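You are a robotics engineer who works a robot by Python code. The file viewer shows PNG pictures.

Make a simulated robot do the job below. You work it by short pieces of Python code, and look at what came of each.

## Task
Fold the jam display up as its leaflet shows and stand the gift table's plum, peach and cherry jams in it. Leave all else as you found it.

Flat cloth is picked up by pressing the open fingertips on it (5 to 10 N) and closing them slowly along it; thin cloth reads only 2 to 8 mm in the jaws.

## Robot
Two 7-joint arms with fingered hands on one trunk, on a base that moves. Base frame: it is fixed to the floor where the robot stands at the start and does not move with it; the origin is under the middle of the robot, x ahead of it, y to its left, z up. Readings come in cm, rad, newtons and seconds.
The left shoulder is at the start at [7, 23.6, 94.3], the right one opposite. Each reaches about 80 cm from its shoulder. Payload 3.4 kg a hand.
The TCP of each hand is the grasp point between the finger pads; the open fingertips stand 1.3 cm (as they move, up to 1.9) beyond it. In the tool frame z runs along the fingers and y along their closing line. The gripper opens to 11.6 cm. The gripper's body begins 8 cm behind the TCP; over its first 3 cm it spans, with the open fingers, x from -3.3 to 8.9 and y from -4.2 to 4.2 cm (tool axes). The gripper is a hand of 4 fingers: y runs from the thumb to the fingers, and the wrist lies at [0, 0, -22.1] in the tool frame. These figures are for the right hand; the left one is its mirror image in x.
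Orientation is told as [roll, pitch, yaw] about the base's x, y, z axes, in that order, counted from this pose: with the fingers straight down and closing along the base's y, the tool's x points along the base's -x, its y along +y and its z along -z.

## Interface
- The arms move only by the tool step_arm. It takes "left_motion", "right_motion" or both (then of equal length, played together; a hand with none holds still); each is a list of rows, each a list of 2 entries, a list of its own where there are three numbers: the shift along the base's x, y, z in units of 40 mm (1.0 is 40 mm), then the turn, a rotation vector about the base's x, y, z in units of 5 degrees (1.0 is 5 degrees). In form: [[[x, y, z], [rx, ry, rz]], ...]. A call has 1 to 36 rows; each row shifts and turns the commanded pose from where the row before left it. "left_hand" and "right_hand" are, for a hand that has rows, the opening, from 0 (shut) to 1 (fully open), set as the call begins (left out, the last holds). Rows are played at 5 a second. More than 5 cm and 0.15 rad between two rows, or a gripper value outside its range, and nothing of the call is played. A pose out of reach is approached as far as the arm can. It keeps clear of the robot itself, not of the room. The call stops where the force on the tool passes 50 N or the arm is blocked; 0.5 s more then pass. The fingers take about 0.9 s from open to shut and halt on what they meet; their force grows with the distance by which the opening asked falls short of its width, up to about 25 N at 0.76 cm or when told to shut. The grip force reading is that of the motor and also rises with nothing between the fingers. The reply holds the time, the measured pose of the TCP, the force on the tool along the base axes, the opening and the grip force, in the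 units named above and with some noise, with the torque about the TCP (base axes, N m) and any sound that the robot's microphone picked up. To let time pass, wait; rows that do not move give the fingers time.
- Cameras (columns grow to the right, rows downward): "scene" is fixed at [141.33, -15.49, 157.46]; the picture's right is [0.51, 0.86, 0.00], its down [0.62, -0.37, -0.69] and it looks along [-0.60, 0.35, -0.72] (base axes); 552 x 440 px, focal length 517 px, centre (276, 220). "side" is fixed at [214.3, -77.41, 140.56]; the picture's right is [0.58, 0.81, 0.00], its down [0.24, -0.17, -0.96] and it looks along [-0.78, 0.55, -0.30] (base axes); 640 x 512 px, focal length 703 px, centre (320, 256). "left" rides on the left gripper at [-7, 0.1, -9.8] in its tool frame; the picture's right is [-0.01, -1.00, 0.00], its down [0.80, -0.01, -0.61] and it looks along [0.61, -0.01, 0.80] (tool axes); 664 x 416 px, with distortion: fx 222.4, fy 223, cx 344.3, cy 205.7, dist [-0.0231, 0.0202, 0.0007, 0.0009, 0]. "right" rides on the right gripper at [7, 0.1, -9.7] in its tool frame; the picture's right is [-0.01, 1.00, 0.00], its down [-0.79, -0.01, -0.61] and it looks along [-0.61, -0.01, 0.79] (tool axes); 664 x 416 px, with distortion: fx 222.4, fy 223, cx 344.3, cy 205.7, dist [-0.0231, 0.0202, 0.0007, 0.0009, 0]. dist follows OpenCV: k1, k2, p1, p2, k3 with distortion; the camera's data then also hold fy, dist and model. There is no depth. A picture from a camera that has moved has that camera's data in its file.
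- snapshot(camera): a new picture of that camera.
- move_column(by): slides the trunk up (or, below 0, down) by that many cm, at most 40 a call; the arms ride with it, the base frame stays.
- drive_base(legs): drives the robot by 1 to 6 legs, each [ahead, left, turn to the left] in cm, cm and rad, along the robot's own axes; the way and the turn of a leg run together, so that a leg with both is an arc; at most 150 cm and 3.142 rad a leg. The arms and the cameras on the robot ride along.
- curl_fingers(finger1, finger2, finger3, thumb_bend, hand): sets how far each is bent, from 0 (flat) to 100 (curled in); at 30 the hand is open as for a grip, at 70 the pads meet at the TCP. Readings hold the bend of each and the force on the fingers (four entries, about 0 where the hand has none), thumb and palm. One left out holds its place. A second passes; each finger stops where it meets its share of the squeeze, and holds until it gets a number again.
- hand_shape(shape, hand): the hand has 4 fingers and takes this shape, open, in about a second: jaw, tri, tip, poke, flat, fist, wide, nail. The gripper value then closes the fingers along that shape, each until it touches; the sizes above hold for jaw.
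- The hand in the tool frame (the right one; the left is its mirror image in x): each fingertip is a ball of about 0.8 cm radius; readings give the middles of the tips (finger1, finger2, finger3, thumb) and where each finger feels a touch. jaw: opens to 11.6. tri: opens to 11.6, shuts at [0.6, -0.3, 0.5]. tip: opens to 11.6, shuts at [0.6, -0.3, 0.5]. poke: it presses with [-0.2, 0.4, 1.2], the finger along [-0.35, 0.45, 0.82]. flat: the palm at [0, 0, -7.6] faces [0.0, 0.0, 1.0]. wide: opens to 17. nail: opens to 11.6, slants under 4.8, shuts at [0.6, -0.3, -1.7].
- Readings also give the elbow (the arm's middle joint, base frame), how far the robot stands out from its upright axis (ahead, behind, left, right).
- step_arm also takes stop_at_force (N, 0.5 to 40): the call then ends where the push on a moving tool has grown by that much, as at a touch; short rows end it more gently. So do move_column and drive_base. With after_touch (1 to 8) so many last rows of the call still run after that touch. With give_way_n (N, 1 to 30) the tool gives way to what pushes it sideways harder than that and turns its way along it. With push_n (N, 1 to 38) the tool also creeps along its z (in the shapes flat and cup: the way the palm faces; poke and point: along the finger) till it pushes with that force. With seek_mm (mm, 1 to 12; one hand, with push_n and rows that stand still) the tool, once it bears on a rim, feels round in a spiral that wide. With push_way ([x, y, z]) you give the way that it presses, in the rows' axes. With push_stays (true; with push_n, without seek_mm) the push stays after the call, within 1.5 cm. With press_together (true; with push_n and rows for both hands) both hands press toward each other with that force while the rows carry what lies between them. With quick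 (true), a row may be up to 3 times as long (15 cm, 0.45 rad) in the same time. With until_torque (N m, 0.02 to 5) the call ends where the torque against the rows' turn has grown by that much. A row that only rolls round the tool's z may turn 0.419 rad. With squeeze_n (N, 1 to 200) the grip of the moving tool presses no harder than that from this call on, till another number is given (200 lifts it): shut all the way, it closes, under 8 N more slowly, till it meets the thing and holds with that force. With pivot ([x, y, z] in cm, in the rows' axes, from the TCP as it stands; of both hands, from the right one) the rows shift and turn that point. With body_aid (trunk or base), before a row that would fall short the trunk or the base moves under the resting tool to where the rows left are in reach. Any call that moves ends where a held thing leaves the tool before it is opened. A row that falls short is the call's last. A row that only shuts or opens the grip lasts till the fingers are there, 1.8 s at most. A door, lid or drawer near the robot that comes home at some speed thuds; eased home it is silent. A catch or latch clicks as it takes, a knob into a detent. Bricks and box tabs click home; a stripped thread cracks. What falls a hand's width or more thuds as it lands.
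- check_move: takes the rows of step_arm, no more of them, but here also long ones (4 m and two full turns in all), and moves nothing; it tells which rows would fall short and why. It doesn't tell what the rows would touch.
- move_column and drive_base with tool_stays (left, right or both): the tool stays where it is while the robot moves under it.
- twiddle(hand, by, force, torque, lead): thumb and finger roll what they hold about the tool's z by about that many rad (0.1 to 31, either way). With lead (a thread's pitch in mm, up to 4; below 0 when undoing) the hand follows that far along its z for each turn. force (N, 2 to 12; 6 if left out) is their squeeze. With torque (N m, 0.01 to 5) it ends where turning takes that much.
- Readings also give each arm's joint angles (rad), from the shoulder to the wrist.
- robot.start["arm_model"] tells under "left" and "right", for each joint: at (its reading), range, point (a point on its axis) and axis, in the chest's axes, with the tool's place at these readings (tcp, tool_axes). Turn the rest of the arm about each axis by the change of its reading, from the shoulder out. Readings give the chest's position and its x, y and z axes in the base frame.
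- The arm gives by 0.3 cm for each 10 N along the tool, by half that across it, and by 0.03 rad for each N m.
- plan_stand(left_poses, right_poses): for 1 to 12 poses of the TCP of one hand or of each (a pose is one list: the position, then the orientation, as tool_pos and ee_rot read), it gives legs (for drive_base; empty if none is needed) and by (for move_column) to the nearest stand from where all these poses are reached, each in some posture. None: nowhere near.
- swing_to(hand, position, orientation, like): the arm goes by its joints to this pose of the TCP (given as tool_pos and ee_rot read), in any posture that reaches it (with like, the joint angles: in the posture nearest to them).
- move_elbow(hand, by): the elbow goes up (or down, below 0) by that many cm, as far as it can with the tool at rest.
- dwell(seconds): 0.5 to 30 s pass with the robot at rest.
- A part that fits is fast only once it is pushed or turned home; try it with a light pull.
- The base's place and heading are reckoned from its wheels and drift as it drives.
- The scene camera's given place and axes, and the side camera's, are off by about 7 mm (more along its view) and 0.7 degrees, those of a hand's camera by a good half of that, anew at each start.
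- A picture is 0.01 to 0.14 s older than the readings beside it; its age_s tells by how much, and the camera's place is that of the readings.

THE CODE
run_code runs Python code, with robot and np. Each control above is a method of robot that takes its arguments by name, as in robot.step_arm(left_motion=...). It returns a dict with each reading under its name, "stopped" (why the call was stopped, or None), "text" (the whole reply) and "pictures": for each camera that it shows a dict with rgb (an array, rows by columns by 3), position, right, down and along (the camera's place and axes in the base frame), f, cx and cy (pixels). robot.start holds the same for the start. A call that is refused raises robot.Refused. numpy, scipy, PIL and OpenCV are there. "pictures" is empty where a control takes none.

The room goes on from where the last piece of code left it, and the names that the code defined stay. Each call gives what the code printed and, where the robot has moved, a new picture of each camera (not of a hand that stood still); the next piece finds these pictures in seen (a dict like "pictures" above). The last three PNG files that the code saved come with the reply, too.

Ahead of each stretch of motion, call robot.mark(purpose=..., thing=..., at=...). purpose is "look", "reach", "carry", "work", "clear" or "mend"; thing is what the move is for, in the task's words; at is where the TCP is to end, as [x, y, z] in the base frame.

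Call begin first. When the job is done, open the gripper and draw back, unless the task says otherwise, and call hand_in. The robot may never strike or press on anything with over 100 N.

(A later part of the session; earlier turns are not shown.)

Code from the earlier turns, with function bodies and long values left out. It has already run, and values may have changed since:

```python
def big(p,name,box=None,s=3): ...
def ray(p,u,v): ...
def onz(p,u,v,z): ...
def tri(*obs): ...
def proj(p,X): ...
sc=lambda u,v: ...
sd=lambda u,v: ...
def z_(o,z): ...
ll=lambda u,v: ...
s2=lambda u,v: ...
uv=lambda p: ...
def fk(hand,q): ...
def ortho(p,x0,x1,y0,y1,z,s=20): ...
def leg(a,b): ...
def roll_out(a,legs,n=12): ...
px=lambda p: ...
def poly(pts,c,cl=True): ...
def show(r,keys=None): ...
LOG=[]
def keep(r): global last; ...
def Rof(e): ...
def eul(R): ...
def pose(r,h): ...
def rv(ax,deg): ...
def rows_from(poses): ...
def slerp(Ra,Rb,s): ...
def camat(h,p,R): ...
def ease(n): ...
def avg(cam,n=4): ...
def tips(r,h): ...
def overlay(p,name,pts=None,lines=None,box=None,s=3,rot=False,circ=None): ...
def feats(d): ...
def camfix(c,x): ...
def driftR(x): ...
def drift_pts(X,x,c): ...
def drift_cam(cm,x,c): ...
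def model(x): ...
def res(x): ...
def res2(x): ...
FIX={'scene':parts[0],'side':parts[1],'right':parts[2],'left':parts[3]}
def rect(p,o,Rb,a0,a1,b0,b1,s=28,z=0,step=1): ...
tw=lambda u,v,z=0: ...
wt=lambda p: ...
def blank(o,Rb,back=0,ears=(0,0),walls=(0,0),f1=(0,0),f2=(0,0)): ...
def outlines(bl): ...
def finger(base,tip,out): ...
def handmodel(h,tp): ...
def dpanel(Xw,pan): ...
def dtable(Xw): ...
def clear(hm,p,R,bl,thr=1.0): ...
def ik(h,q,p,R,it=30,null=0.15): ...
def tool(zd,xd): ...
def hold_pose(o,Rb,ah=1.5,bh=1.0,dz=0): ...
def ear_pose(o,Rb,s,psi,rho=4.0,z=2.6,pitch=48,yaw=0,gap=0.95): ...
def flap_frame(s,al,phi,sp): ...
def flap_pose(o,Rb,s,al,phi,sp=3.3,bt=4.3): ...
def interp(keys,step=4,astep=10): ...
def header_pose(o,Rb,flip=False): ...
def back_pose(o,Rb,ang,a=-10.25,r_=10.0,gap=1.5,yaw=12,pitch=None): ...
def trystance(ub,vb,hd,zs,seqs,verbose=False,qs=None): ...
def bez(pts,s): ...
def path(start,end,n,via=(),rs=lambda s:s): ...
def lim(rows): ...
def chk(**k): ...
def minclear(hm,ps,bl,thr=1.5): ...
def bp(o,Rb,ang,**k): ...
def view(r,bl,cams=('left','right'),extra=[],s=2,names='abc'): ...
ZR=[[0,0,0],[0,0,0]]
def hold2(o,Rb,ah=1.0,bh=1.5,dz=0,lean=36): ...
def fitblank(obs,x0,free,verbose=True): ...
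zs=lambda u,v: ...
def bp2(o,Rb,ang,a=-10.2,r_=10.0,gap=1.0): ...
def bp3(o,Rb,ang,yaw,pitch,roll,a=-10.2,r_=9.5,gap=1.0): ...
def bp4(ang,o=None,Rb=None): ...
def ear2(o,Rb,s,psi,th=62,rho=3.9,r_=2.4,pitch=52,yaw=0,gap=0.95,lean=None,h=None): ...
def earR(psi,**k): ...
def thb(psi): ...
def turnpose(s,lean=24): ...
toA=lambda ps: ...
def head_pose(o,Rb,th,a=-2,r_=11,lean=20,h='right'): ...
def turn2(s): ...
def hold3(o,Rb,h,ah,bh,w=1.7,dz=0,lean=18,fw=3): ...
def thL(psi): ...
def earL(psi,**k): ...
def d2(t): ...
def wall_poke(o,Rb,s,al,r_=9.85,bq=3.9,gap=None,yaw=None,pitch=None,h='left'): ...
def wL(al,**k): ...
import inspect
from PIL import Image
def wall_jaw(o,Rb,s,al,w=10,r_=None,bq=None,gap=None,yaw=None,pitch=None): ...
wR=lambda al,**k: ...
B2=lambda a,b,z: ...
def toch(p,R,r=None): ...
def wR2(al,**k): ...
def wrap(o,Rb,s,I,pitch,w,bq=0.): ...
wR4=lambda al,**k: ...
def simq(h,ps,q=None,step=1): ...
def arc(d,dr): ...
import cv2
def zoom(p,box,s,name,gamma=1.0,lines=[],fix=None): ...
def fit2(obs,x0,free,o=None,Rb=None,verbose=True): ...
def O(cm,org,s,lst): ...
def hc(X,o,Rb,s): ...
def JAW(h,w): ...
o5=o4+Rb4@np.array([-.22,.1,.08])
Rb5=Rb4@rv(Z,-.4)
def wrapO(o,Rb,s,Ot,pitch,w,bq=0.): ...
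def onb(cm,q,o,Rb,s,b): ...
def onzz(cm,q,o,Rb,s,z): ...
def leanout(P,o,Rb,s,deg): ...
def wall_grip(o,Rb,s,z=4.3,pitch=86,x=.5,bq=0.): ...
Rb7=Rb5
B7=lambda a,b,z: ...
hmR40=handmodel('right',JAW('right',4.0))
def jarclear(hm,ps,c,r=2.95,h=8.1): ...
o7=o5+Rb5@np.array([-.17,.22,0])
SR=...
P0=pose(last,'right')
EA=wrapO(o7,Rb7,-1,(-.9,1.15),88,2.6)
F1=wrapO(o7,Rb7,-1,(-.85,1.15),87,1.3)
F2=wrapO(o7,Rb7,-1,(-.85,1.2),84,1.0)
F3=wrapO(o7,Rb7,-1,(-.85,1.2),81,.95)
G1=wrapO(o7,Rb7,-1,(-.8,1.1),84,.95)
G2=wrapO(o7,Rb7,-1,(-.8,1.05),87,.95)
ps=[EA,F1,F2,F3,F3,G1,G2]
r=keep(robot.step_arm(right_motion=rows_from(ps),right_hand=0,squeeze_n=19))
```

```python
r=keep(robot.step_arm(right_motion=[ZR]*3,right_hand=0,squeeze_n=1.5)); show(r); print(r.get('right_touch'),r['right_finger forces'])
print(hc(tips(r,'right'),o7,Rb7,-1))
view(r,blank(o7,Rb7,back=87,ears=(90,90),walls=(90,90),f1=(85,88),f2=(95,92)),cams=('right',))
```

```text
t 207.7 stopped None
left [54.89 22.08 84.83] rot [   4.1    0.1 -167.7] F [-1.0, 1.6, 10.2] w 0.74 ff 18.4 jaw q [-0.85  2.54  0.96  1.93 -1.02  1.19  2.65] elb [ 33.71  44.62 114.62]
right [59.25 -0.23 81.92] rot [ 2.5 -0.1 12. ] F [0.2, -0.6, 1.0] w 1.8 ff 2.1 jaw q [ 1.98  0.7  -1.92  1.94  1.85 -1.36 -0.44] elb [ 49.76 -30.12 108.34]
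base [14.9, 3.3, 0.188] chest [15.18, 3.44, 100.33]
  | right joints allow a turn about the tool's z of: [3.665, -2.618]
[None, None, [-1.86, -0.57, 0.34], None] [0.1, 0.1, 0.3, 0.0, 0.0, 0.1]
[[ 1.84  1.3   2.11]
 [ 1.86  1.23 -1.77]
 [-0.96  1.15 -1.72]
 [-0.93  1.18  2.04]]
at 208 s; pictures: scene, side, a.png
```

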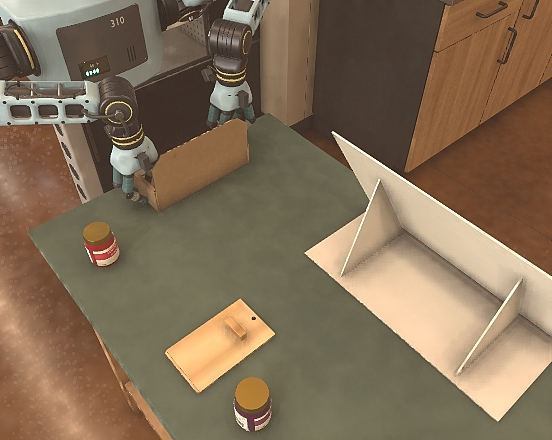

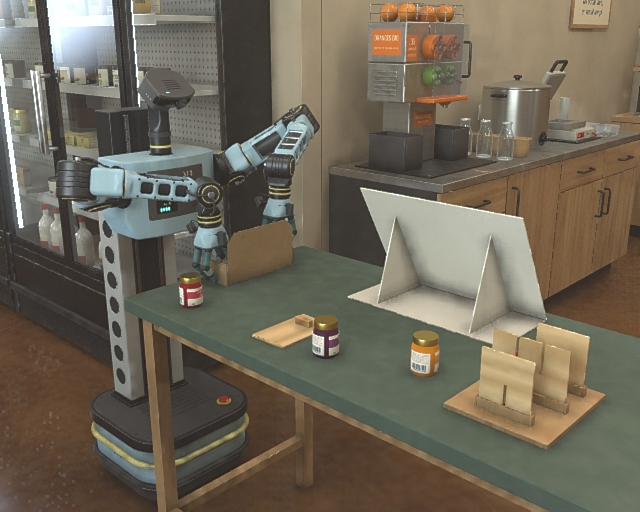

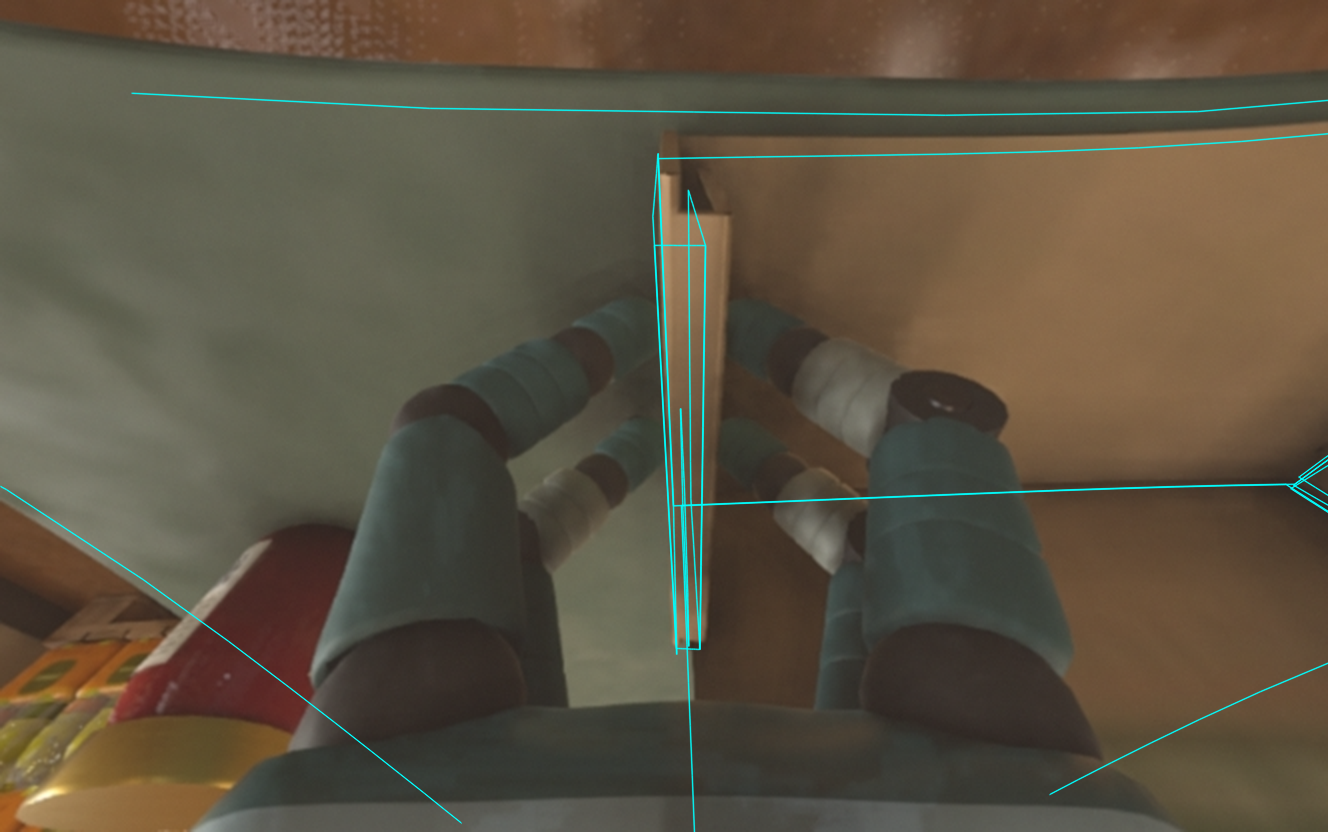

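```python
pl_=avg('left',8); pr_=avg('right',8)
zoom(pl_,(0,120,110,240),9,'a.png',.6,fix='left')
zoom(pr_,(310,55,390,135),12,'b.png',.6,fix='right')
zoom(pr_,(315,285,375,345),15,'c.png',.6,fix='right')
r=robot.snapshot(camera='right'); print(r['text'])
```

```text
taken
at 208 s; pictures: a.png, b.png, c.png
```

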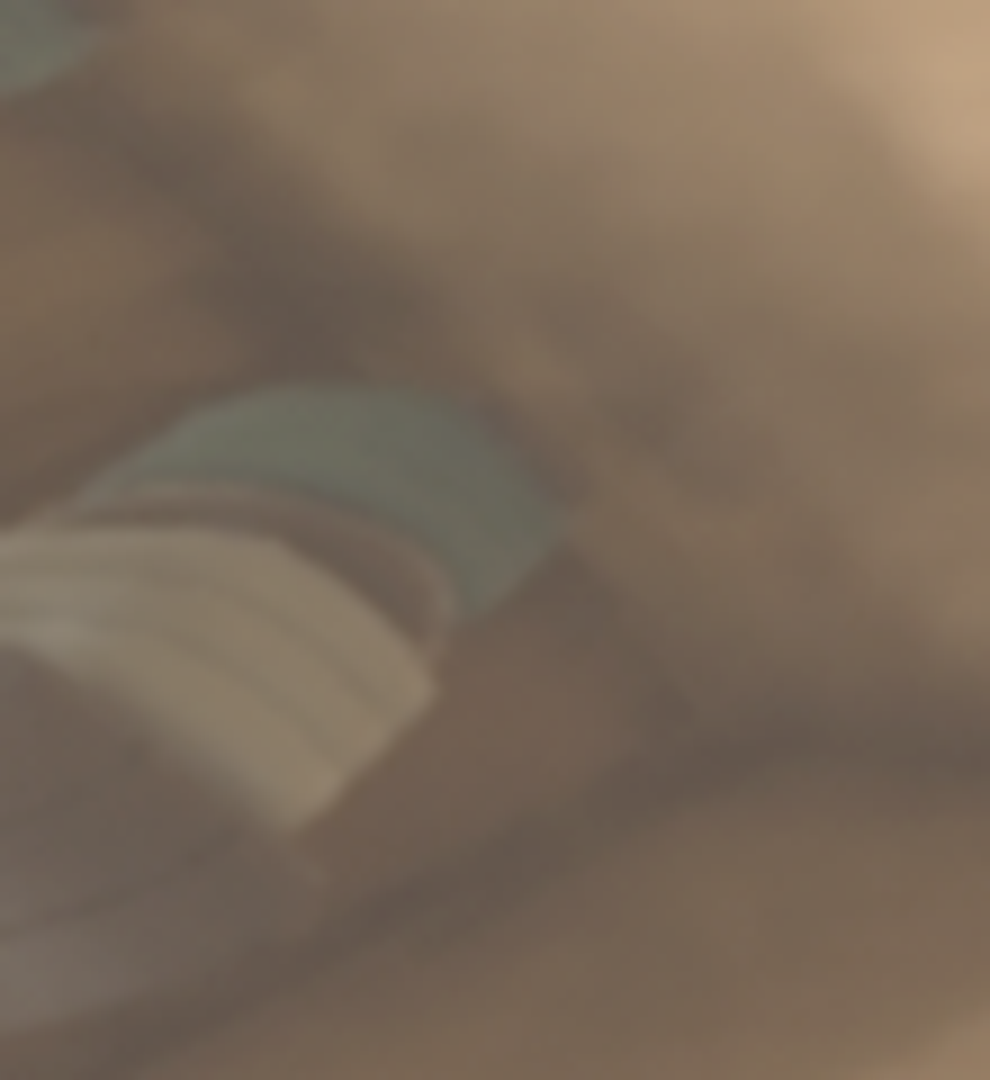

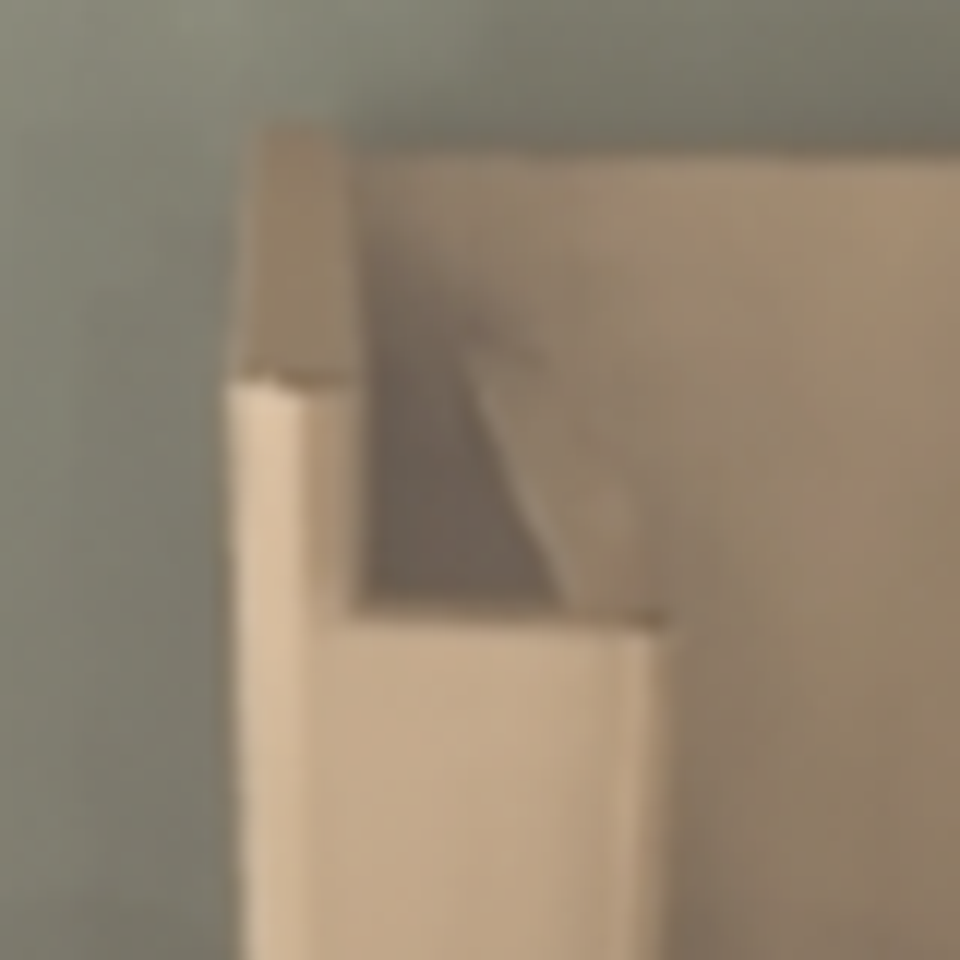

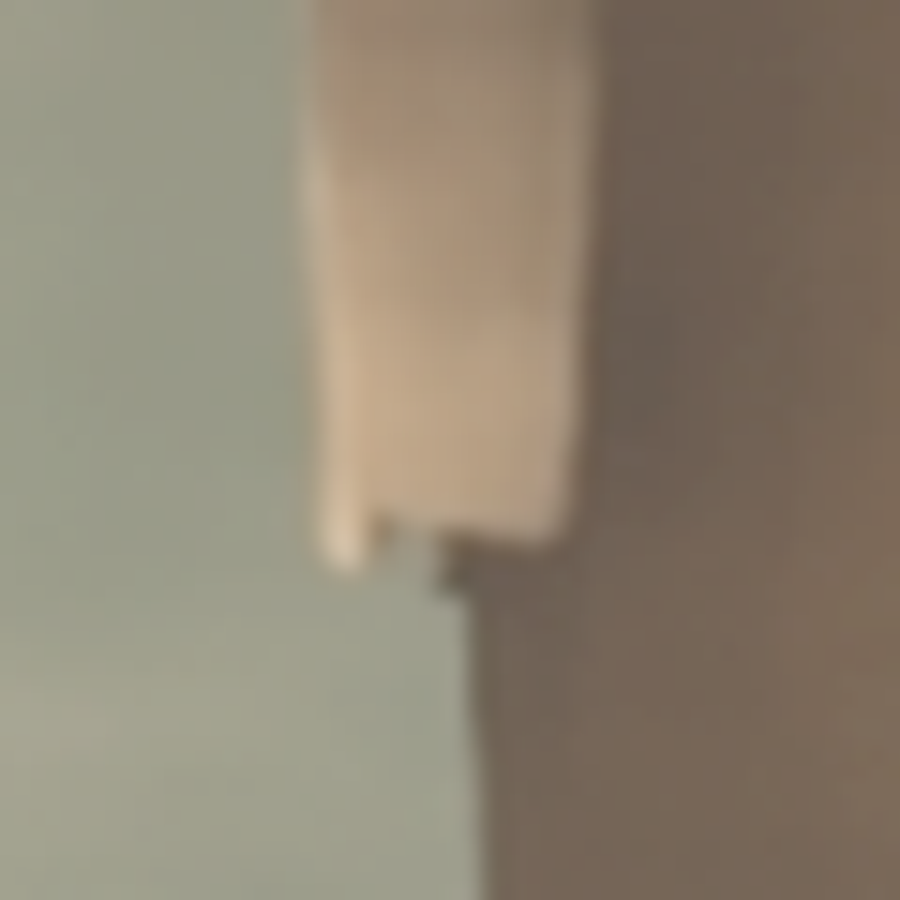

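```python
r=keep(robot.dwell(seconds=1.0)); show(r); print(r.get('right_touch'),r['right_finger forces'])
print(hc(tips(r,'right'),o7,Rb7,-1))
pr_=avg('right',8)
zoom(pr_,(310,55,390,135),12,'b.png',.6,fix='right')
zoom(pr_,(315,285,375,345),15,'c.png',.6,fix='right')
```

```text
t 208.8 stopped None
left [54.89 22.08 84.83] rot [   4.1    0.1 -167.7] F [-1.1, 1.7, 10.3] w 0.74 ff 18.2 jaw q [-0.85  2.54  0.96  1.93 -1.02  1.19  2.65] elb [ 33.71  44.62 114.62]
right [59.23 -0.23 81.94] rot [ 2.5 -0.1 12. ] F [-0.3, -0.1, -0.1] w 1.37 ff 1.3 jaw q [ 1.98  0.7  -1.91  1.94  1.85 -1.36 -0.44] elb [ 49.89 -29.77 108.53]
base [14.9, 3.29, 0.188] chest [15.18, 3.44, 100.34]
[None, None, [-1.93, -0.66, 0.32], [1.93, -0.6, 0.51]] [0.1, 0.0, 0.6, 0.0, 0.5, 0.1]
[[ 1.8   1.19  2.1 ]
 [ 1.86  1.25 -1.75]
 [-0.95  1.06 -1.68]
 [-0.79  1.06  2.03]]
at 209 s; pictures: scene, side, b.png, c.png
```

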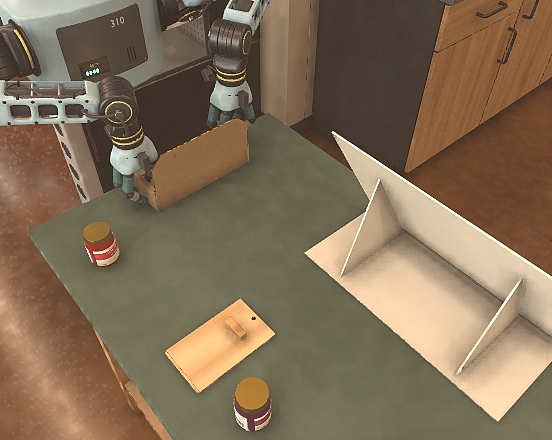

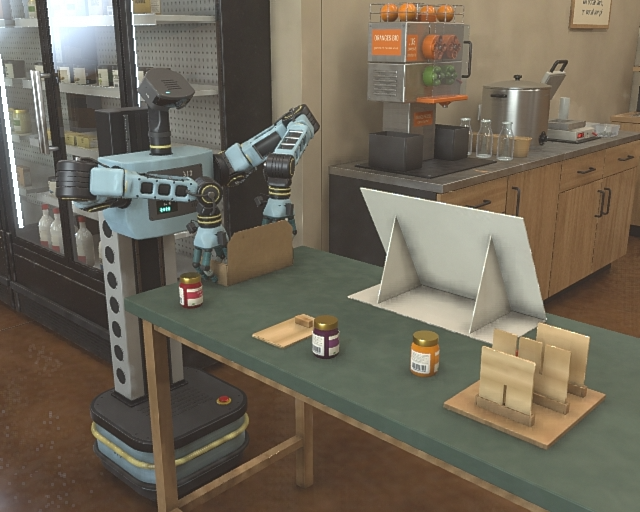

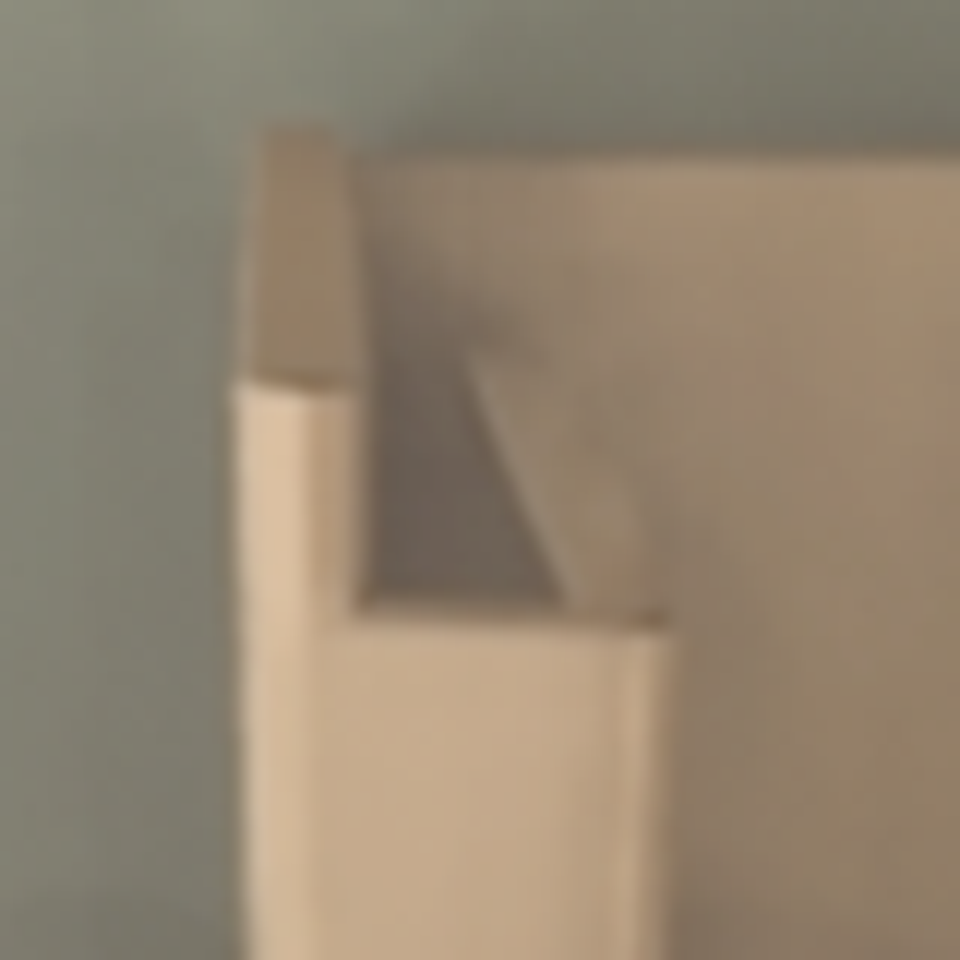

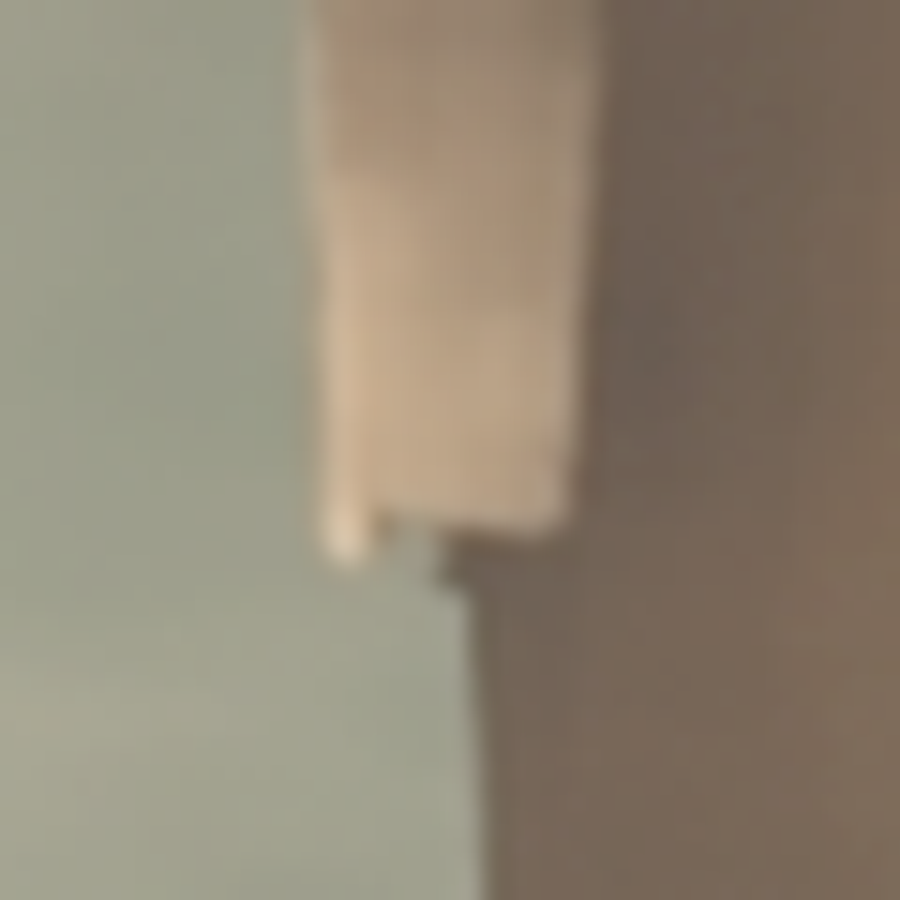

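```python
P0=pose(last,'right'); H2=wall_grip(o7,Rb7,-1,z=4.65,pitch=84,x=.5)
ps=[P0]+[(P0[0]+(H2[0]-P0[0])*s,slerp(P0[1],H2[1],s)) for s in (.05,.45,.85,1)]
robot.mark(purpose='reach',thing='jam display right wall',at=H2[0].tolist())
r=keep(robot.step_arm(right_motion=rows_from(ps),right_hand=2.5/11.6,squeeze_n=10)); show(r); print(hc(tips(r,'right'),o7,Rb7,-1))
pl_=avg('left',8); pr_=avg('right',8)
zoom(pl_,(0,120,110,240),9,'a.png',.6,fix='left')
zoom(pr_,(310,45,390,125),12,'b.png',.6,fix='right')
zoom(pr_,(315,235,375,295),15,'c.png',.6,fix='right')
```

```text
t 210.2 stopped None
left [54.9  22.08 84.83] rot [   4.1    0.1 -167.7] F [-2.0, 2.0, 9.8] w 0.74 ff 18.0 jaw q [-0.85  2.54  0.96  1.93 -1.02  1.2   2.65] elb [ 33.54  44.45 114.76]
right [59.56 -0.04 85.19] rot [ 6.2  0.2 12. ] F [0.0, 0.3, 0.2] w 2.49 ff 0.1 jaw q [ 2.03  0.74 -1.87  1.92  1.95 -1.38 -0.49] elb [ 48.99 -31.23 109.04]
base [14.9, 3.3, 0.188] chest [15.17, 3.49, 100.19]
  | right joints allow a turn about the tool's z of: [3.84, -2.443]
[[ 2.68  4.51  1.7 ]
 [ 2.62  4.64 -2.15]
 [-1.37  4.16 -2.13]
 [-1.37  4.06  1.71]]
at 210 s; pictures: scene, right, side, a.png, b.png, c.png
```

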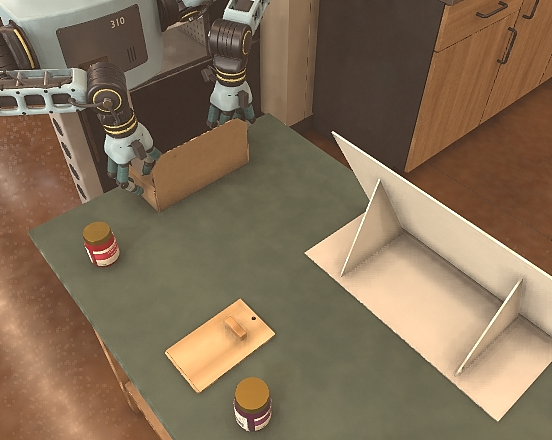

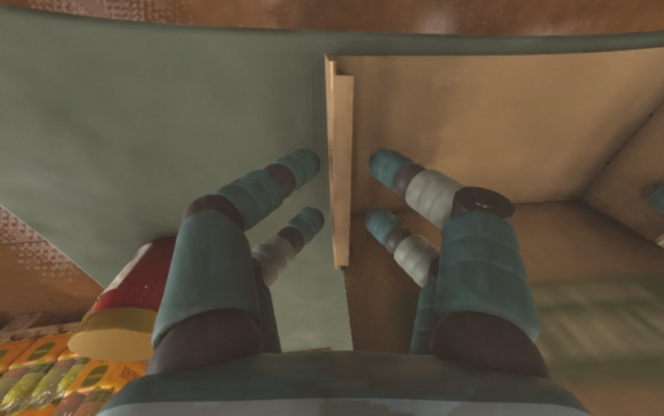

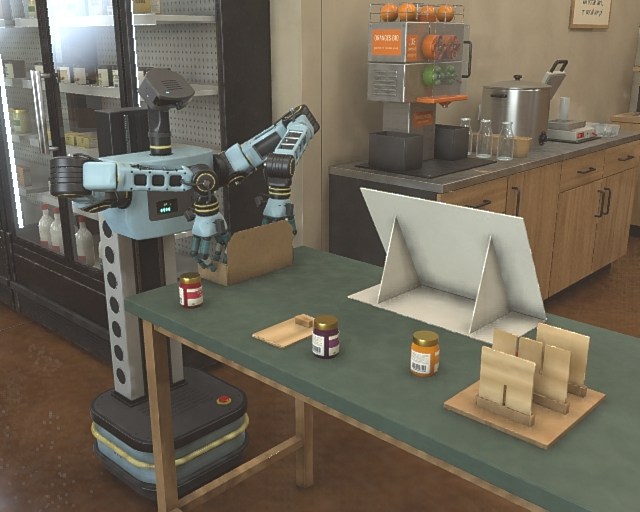

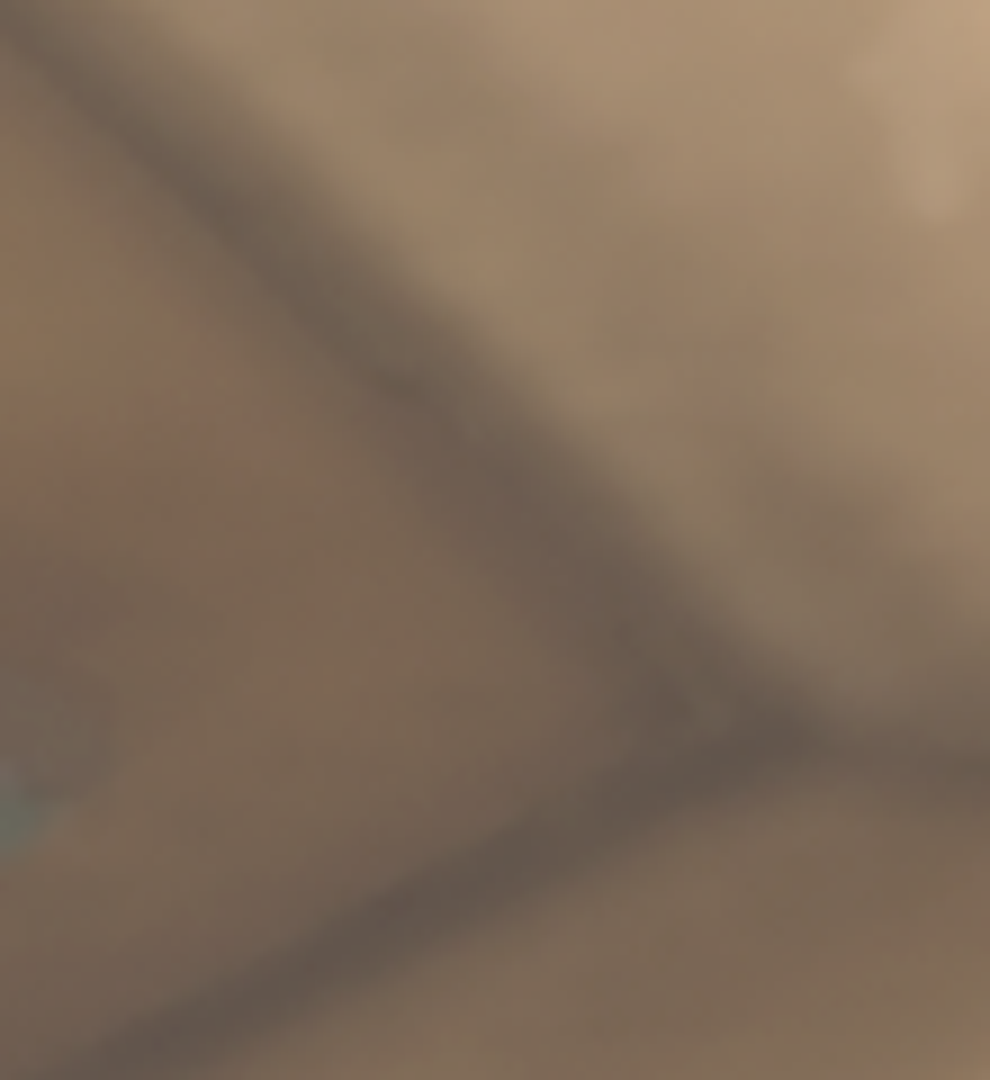

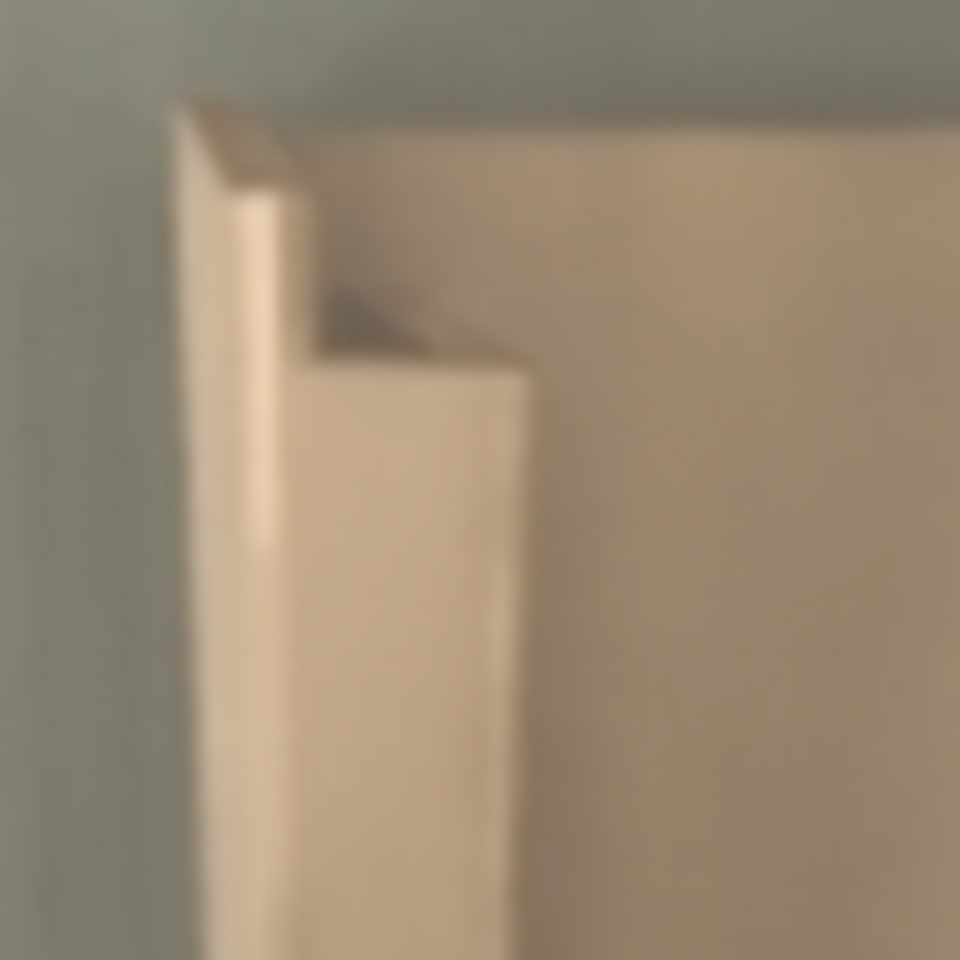

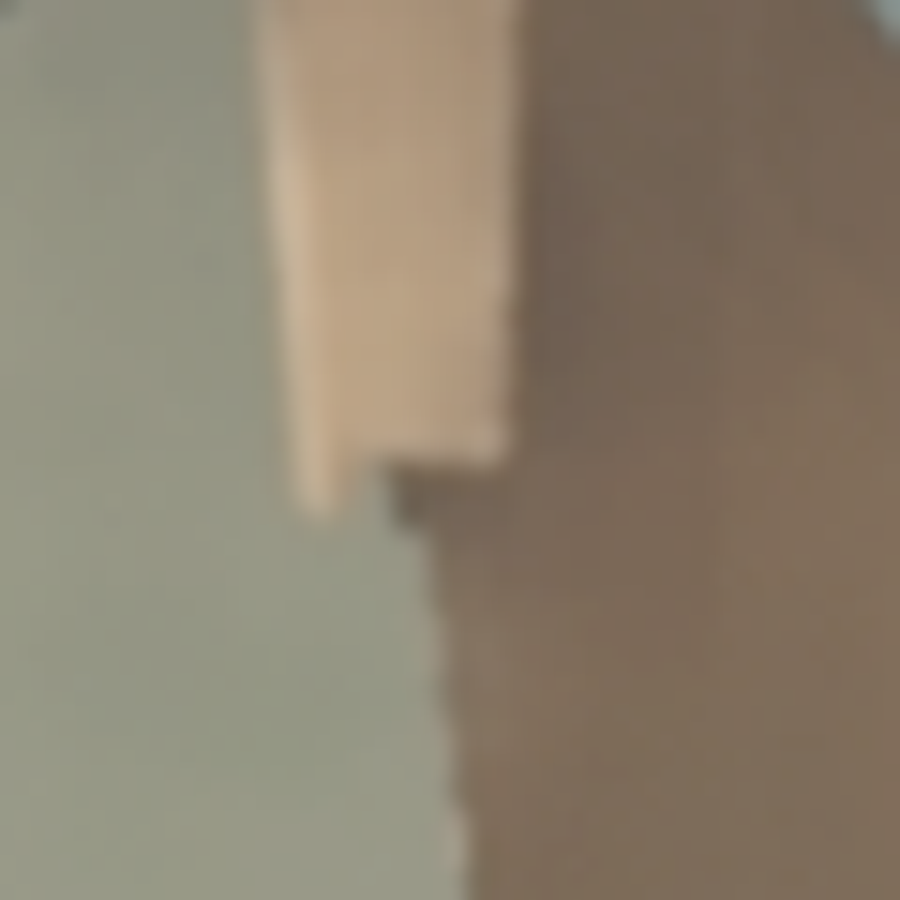

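```python
P0=pose(last,'right'); P1=(P0[0]+Rb7@np.array([-.17,0,.1]),P0[1])
robot.mark(purpose='work',thing='jam display right wall flap, tabs pressed home',at=P1[0].tolist())
r=keep(robot.step_arm(right_motion=rows_from([P0,P1,P1]),right_hand=0,squeeze_n=10)); show(r); print(r.get('right_touch'),r['right_finger forces'])
H3=wall_grip(o7,Rb7,-1,z=4.65,pitch=91,x=.5)
ps=[P1]+[(P1[0],slerp(P1[1],H3[1],s)) for s in (.2,.6,1,1)]
r=keep(robot.step_arm(right_motion=rows_from(ps),push_n=8,push_way=[0,0,-1])); show(r); print(r.get('right_touch'),r['right_finger forces'])
print(hc(tips(r,'right'),o7,Rb7,-1))
pl_=avg('left',8); pr_=avg('right',8)
zoom(pl_,(0,120,110,240),9,'a.png',.6,fix='left')
zoom(pr_,(310,45,390,125),12,'b.png',.6,fix='right')
zoom(pr_,(315,235,375,295),15,'c.png',.6,fix='right')
```

```text
t 211.2 stopped None
left [54.91 22.06 84.83] rot [   4.1    0.1 -167.7] F [-0.6, 1.1, 9.9] w 0.74 ff 18.1 jaw q [-0.85  2.54  0.96  1.93 -1.02  1.2   2.65] elb [ 33.54  44.45 114.76]
right [59.57 -0.39 85.31] rot [ 6.2  0.2 12. ] F [-0.2, -0.9, 1.1] w 0.5 ff 1.9 jaw q [ 2.03  0.75 -1.87  1.92  1.95 -1.39 -0.5 ] elb [ 49.18 -31.12 109.07]
base [14.9, 3.29, 0.188] chest [15.18, 3.46, 100.2]
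  | right joints allow a turn about the tool's z of: [3.84, -2.443]
[[1.97, 0.49, 0.53], [-1.77, 0.5, 0.41], [-1.92, -0.52, 0.6], [1.95, -0.5, 0.61]] [1.2, 0.7, 1.6, 0.0, 1.4, 0.1]
t 212.6 stopped None
left [54.91 22.07 84.82] rot [   4.2    0.2 -167.7] F [1.4, 1.9, 11.5] w 0.74 ff 18.5 jaw q [-0.85  2.54  0.96  1.93 -1.02  1.2   2.65] elb [ 33.54  44.45 114.76]
right [59.52 -0.27 85.18] rot [-0.7 -0.2 12.2] F [-1.0, -1.0, 7.7] w 0.61 ff 10.2 jaw q [ 2.05  0.65 -1.89  1.89  1.92 -1.46 -0.45] elb [ 49.75 -28.91 110.21]
base [14.9, 3.3, 0.188] chest [15.12, 3.49, 100.2]
  | right joints allow a turn about the tool's z of: [3.665, -2.618]
  | heard: click, click
[[1.95, 0.47, 0.42], [-1.9, 0.56, 0.36], [-1.91, -0.53, 0.42], [1.89, -0.42, 0.43]] [12.0, 9.4, 10.2, 0.0, 12.0, 0.1]
[[ 1.34  4.36  1.82]
 [ 1.35  4.46 -1.96]
 [-0.63  4.38 -2.01]
 [-0.62  4.42  1.76]]
at 213 s; pictures: scene, right, side, a.png, b.png, c.png
```

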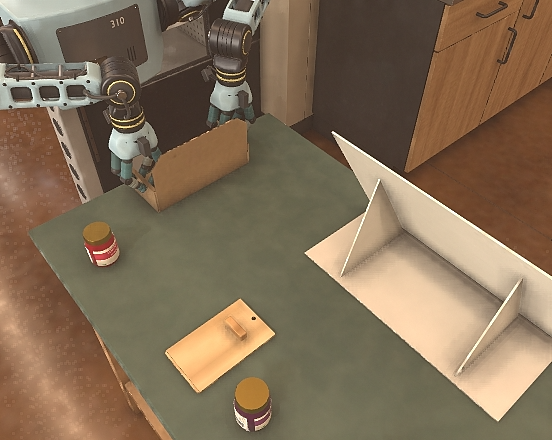

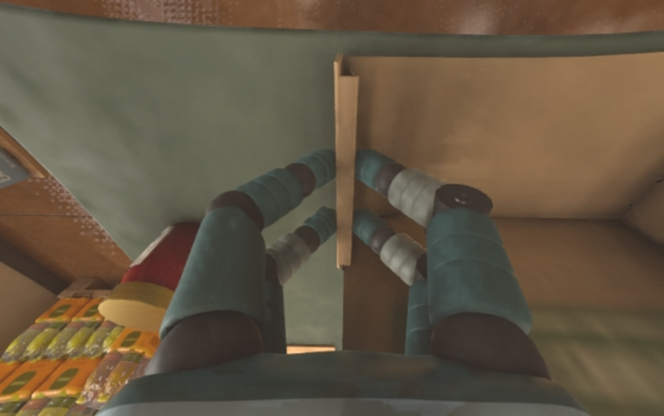

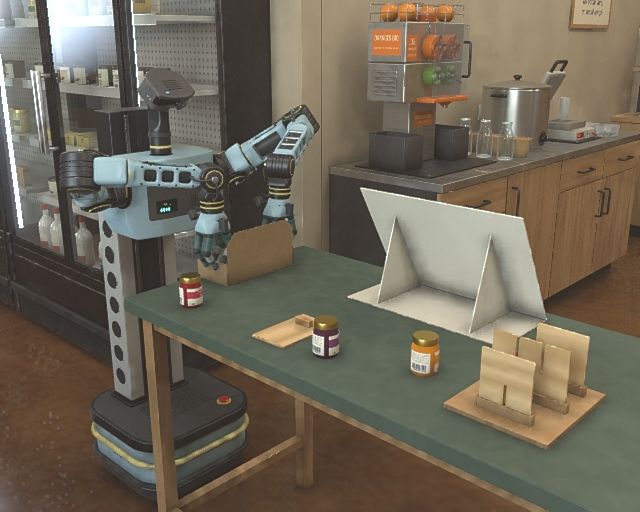

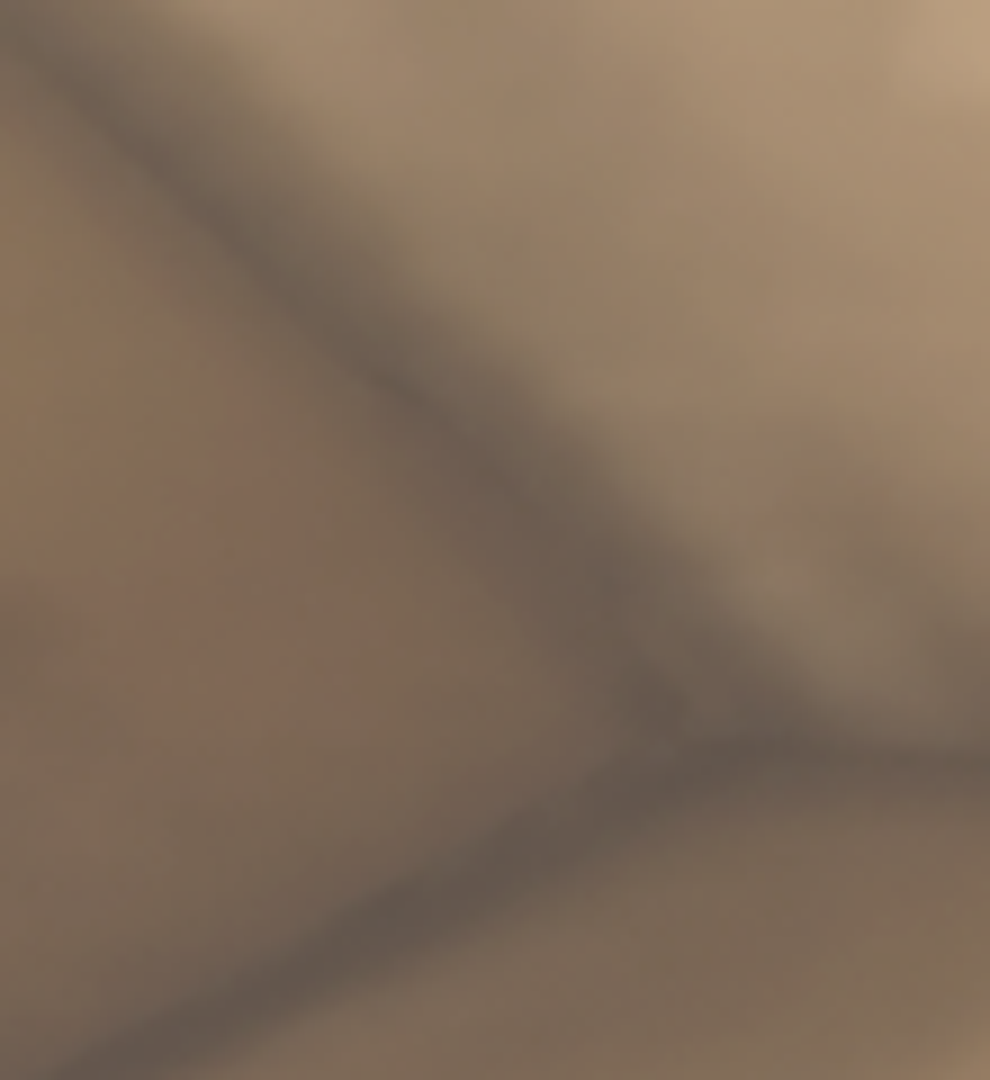

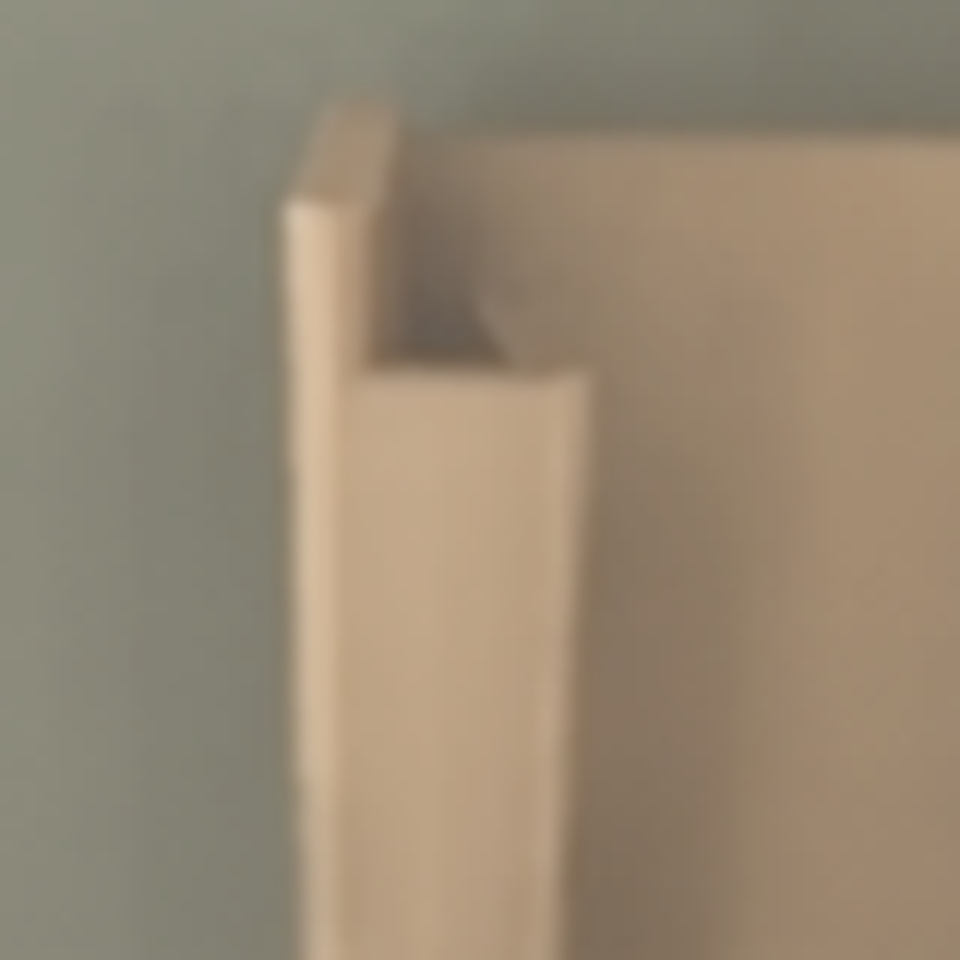

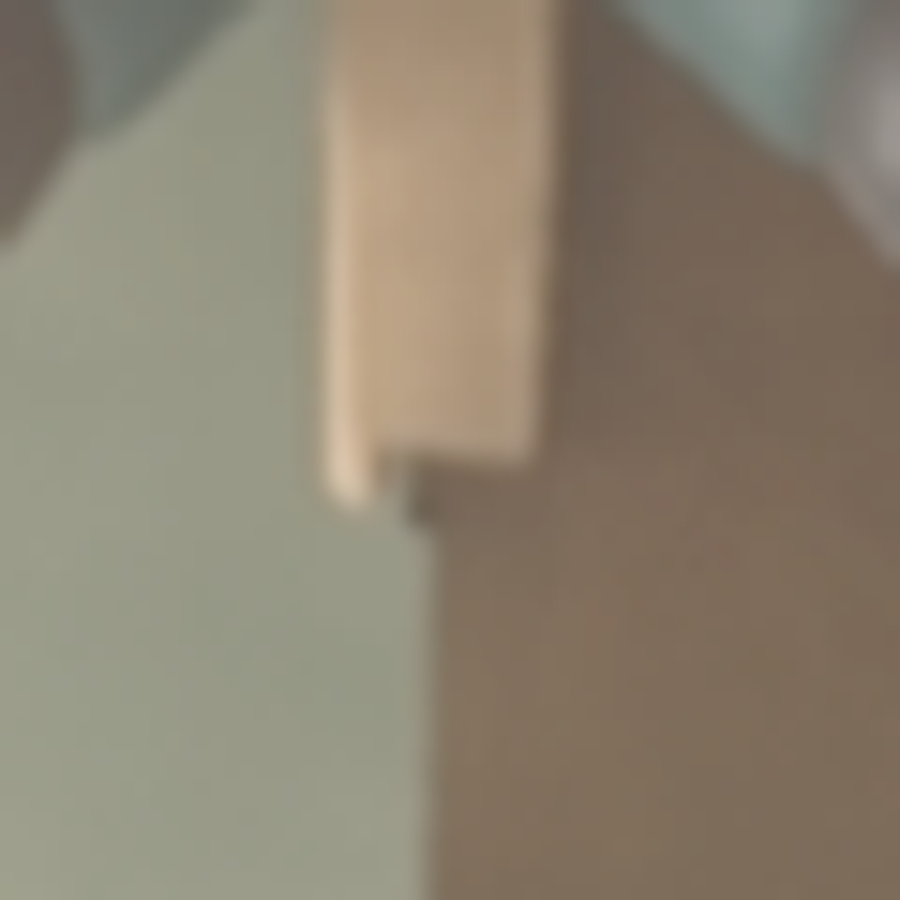

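```python
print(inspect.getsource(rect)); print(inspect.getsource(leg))
idx=[(i,round(r_['t'],1),list(r_.get('pictures',{}).keys())) for i,r_ in enumerate(LOG) if 'left' in r_.get('pictures',{})]
print(idx)
grid=[]
for v in range(-120,1,20): grid.append([tw(-80,v,0),tw(100,v,0)])
for u in range(-80,101,20): grid.append([tw(u,-120,0),tw(u,0,0)])
def gridpic(p,name,fix,s=2):
    cm=camfix(p,FIX[fix]); im=overlay(cm,None,None,[np.linspace(g[0],g[1],8) for g in grid],s=s)
    for u in range(-80,101,40):
        for v in range(-120,1,40):
            X=tw(u,v,0); c=X-cm['position']
            if c@np.array(cm['along'])>.45*np.linalg.norm(c):
                q=proj(cm,X)[0]*s; cv2.putText(im,f'{u},{v}',(int(q[0]),int(q[1])),0,.5,(255,255,0),1,cv2.LINE_AA)
    Image.fromarray(im).save(name)
sel=[i for i,t,_ in idx if t in (134.6,161.8)]
for i,nm in zip(sel,'ab'): gridpic(LOG[i]['pictures']['left'],nm+'.png','left')
gridpic(last['pictures']['side'],'c.png','side')
```

```text
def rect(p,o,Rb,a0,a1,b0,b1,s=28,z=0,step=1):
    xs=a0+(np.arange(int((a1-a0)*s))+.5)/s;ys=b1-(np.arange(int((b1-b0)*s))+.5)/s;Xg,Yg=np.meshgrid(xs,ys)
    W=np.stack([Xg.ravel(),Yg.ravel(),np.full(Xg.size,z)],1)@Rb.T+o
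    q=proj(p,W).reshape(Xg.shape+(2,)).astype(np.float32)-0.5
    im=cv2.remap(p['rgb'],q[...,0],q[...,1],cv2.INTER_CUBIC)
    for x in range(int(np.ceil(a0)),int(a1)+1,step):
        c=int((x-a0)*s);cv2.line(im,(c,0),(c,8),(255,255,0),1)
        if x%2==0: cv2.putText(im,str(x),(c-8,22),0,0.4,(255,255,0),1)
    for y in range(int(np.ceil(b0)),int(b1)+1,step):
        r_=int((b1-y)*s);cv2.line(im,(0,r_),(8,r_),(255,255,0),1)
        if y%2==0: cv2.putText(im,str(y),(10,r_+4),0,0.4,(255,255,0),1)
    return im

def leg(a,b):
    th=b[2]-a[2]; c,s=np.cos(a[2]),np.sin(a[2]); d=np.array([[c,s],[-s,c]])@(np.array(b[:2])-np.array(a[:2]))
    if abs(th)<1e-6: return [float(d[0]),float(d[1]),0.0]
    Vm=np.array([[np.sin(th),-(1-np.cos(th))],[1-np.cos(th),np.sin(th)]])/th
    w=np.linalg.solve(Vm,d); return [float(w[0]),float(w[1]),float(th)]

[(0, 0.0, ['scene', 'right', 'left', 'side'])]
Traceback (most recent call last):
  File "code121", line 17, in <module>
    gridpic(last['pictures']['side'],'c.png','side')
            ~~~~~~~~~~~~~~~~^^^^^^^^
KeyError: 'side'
at 213 s; pictures: none, as the robot has not moved
```

```python
def camat(r_,h):
    base=robot.snapshot(camera=h)['pictures'][h]; p,R=pose(r_,h); p1,R1=pose(last,h); Q=R@R1.T; q=dict(base)
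    q['position']=p+Q@(np.array(base['position'])-p1)
    for k in ('right','down','along'): q[k]=Q@np.array(base[k])
    return camfix(q,FIX[h])
byt={round(r_['t'],1):r_ for r_ in LOG}
def fl(cm,q,z=0):
    p0,d=ray(cm,q[0]/2,q[1]/2); X=p0+d*(z-p0[2])/d[2]; return np.round(wt(X)[:2],0).tolist()
c1=camat(byt[134.6],'left'); print('t134 pallet',[fl(c1,q) for q in [(447,215),(447,290),(450,360)]],'shelf',[fl(c1,q) for q in [(545,500),(545,600),(548,670)]])
c2=camat(byt[161.8],'left'); print('t161 pallet',[fl(c2,q) for q in [(748,0),(745,100),(742,178)]])
c3=camat(byt[144.2],'left'); print('t144',[fl(c3,q) for q in [(612,415),(660,400),(545,462),(480,470)]])
c4=camat(byt[165.3],'left'); print('t165',[fl(c4,q) for q in [(700,5),(700,60)]])
c5=camat(byt[139.3],'left'); 
for c,n in (('side','a'),('scene','b'),('right','c')): gridpic(robot.snapshot(camera=c)['pictures'][c],n+'.png',c)
```

```text
t134 pallet [[50.0, -106.0], [22.0, -100.0], [-4.0, -97.0]] shelf [[-94.0, -207.0], [-152.0, -190.0], [-194.0, -184.0]]
t161 pallet [[-28.0, -106.0], [-1.0, -103.0], [24.0, -101.0]]
t144 [[-31.0, -114.0], [-10.0, -112.0], [-72.0, -140.0], [-100.0, -131.0]]
t165 [[-18.0, -116.0], [-4.0, -116.0]]
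at 213 s; pictures: a.png, b.png, c.png
```

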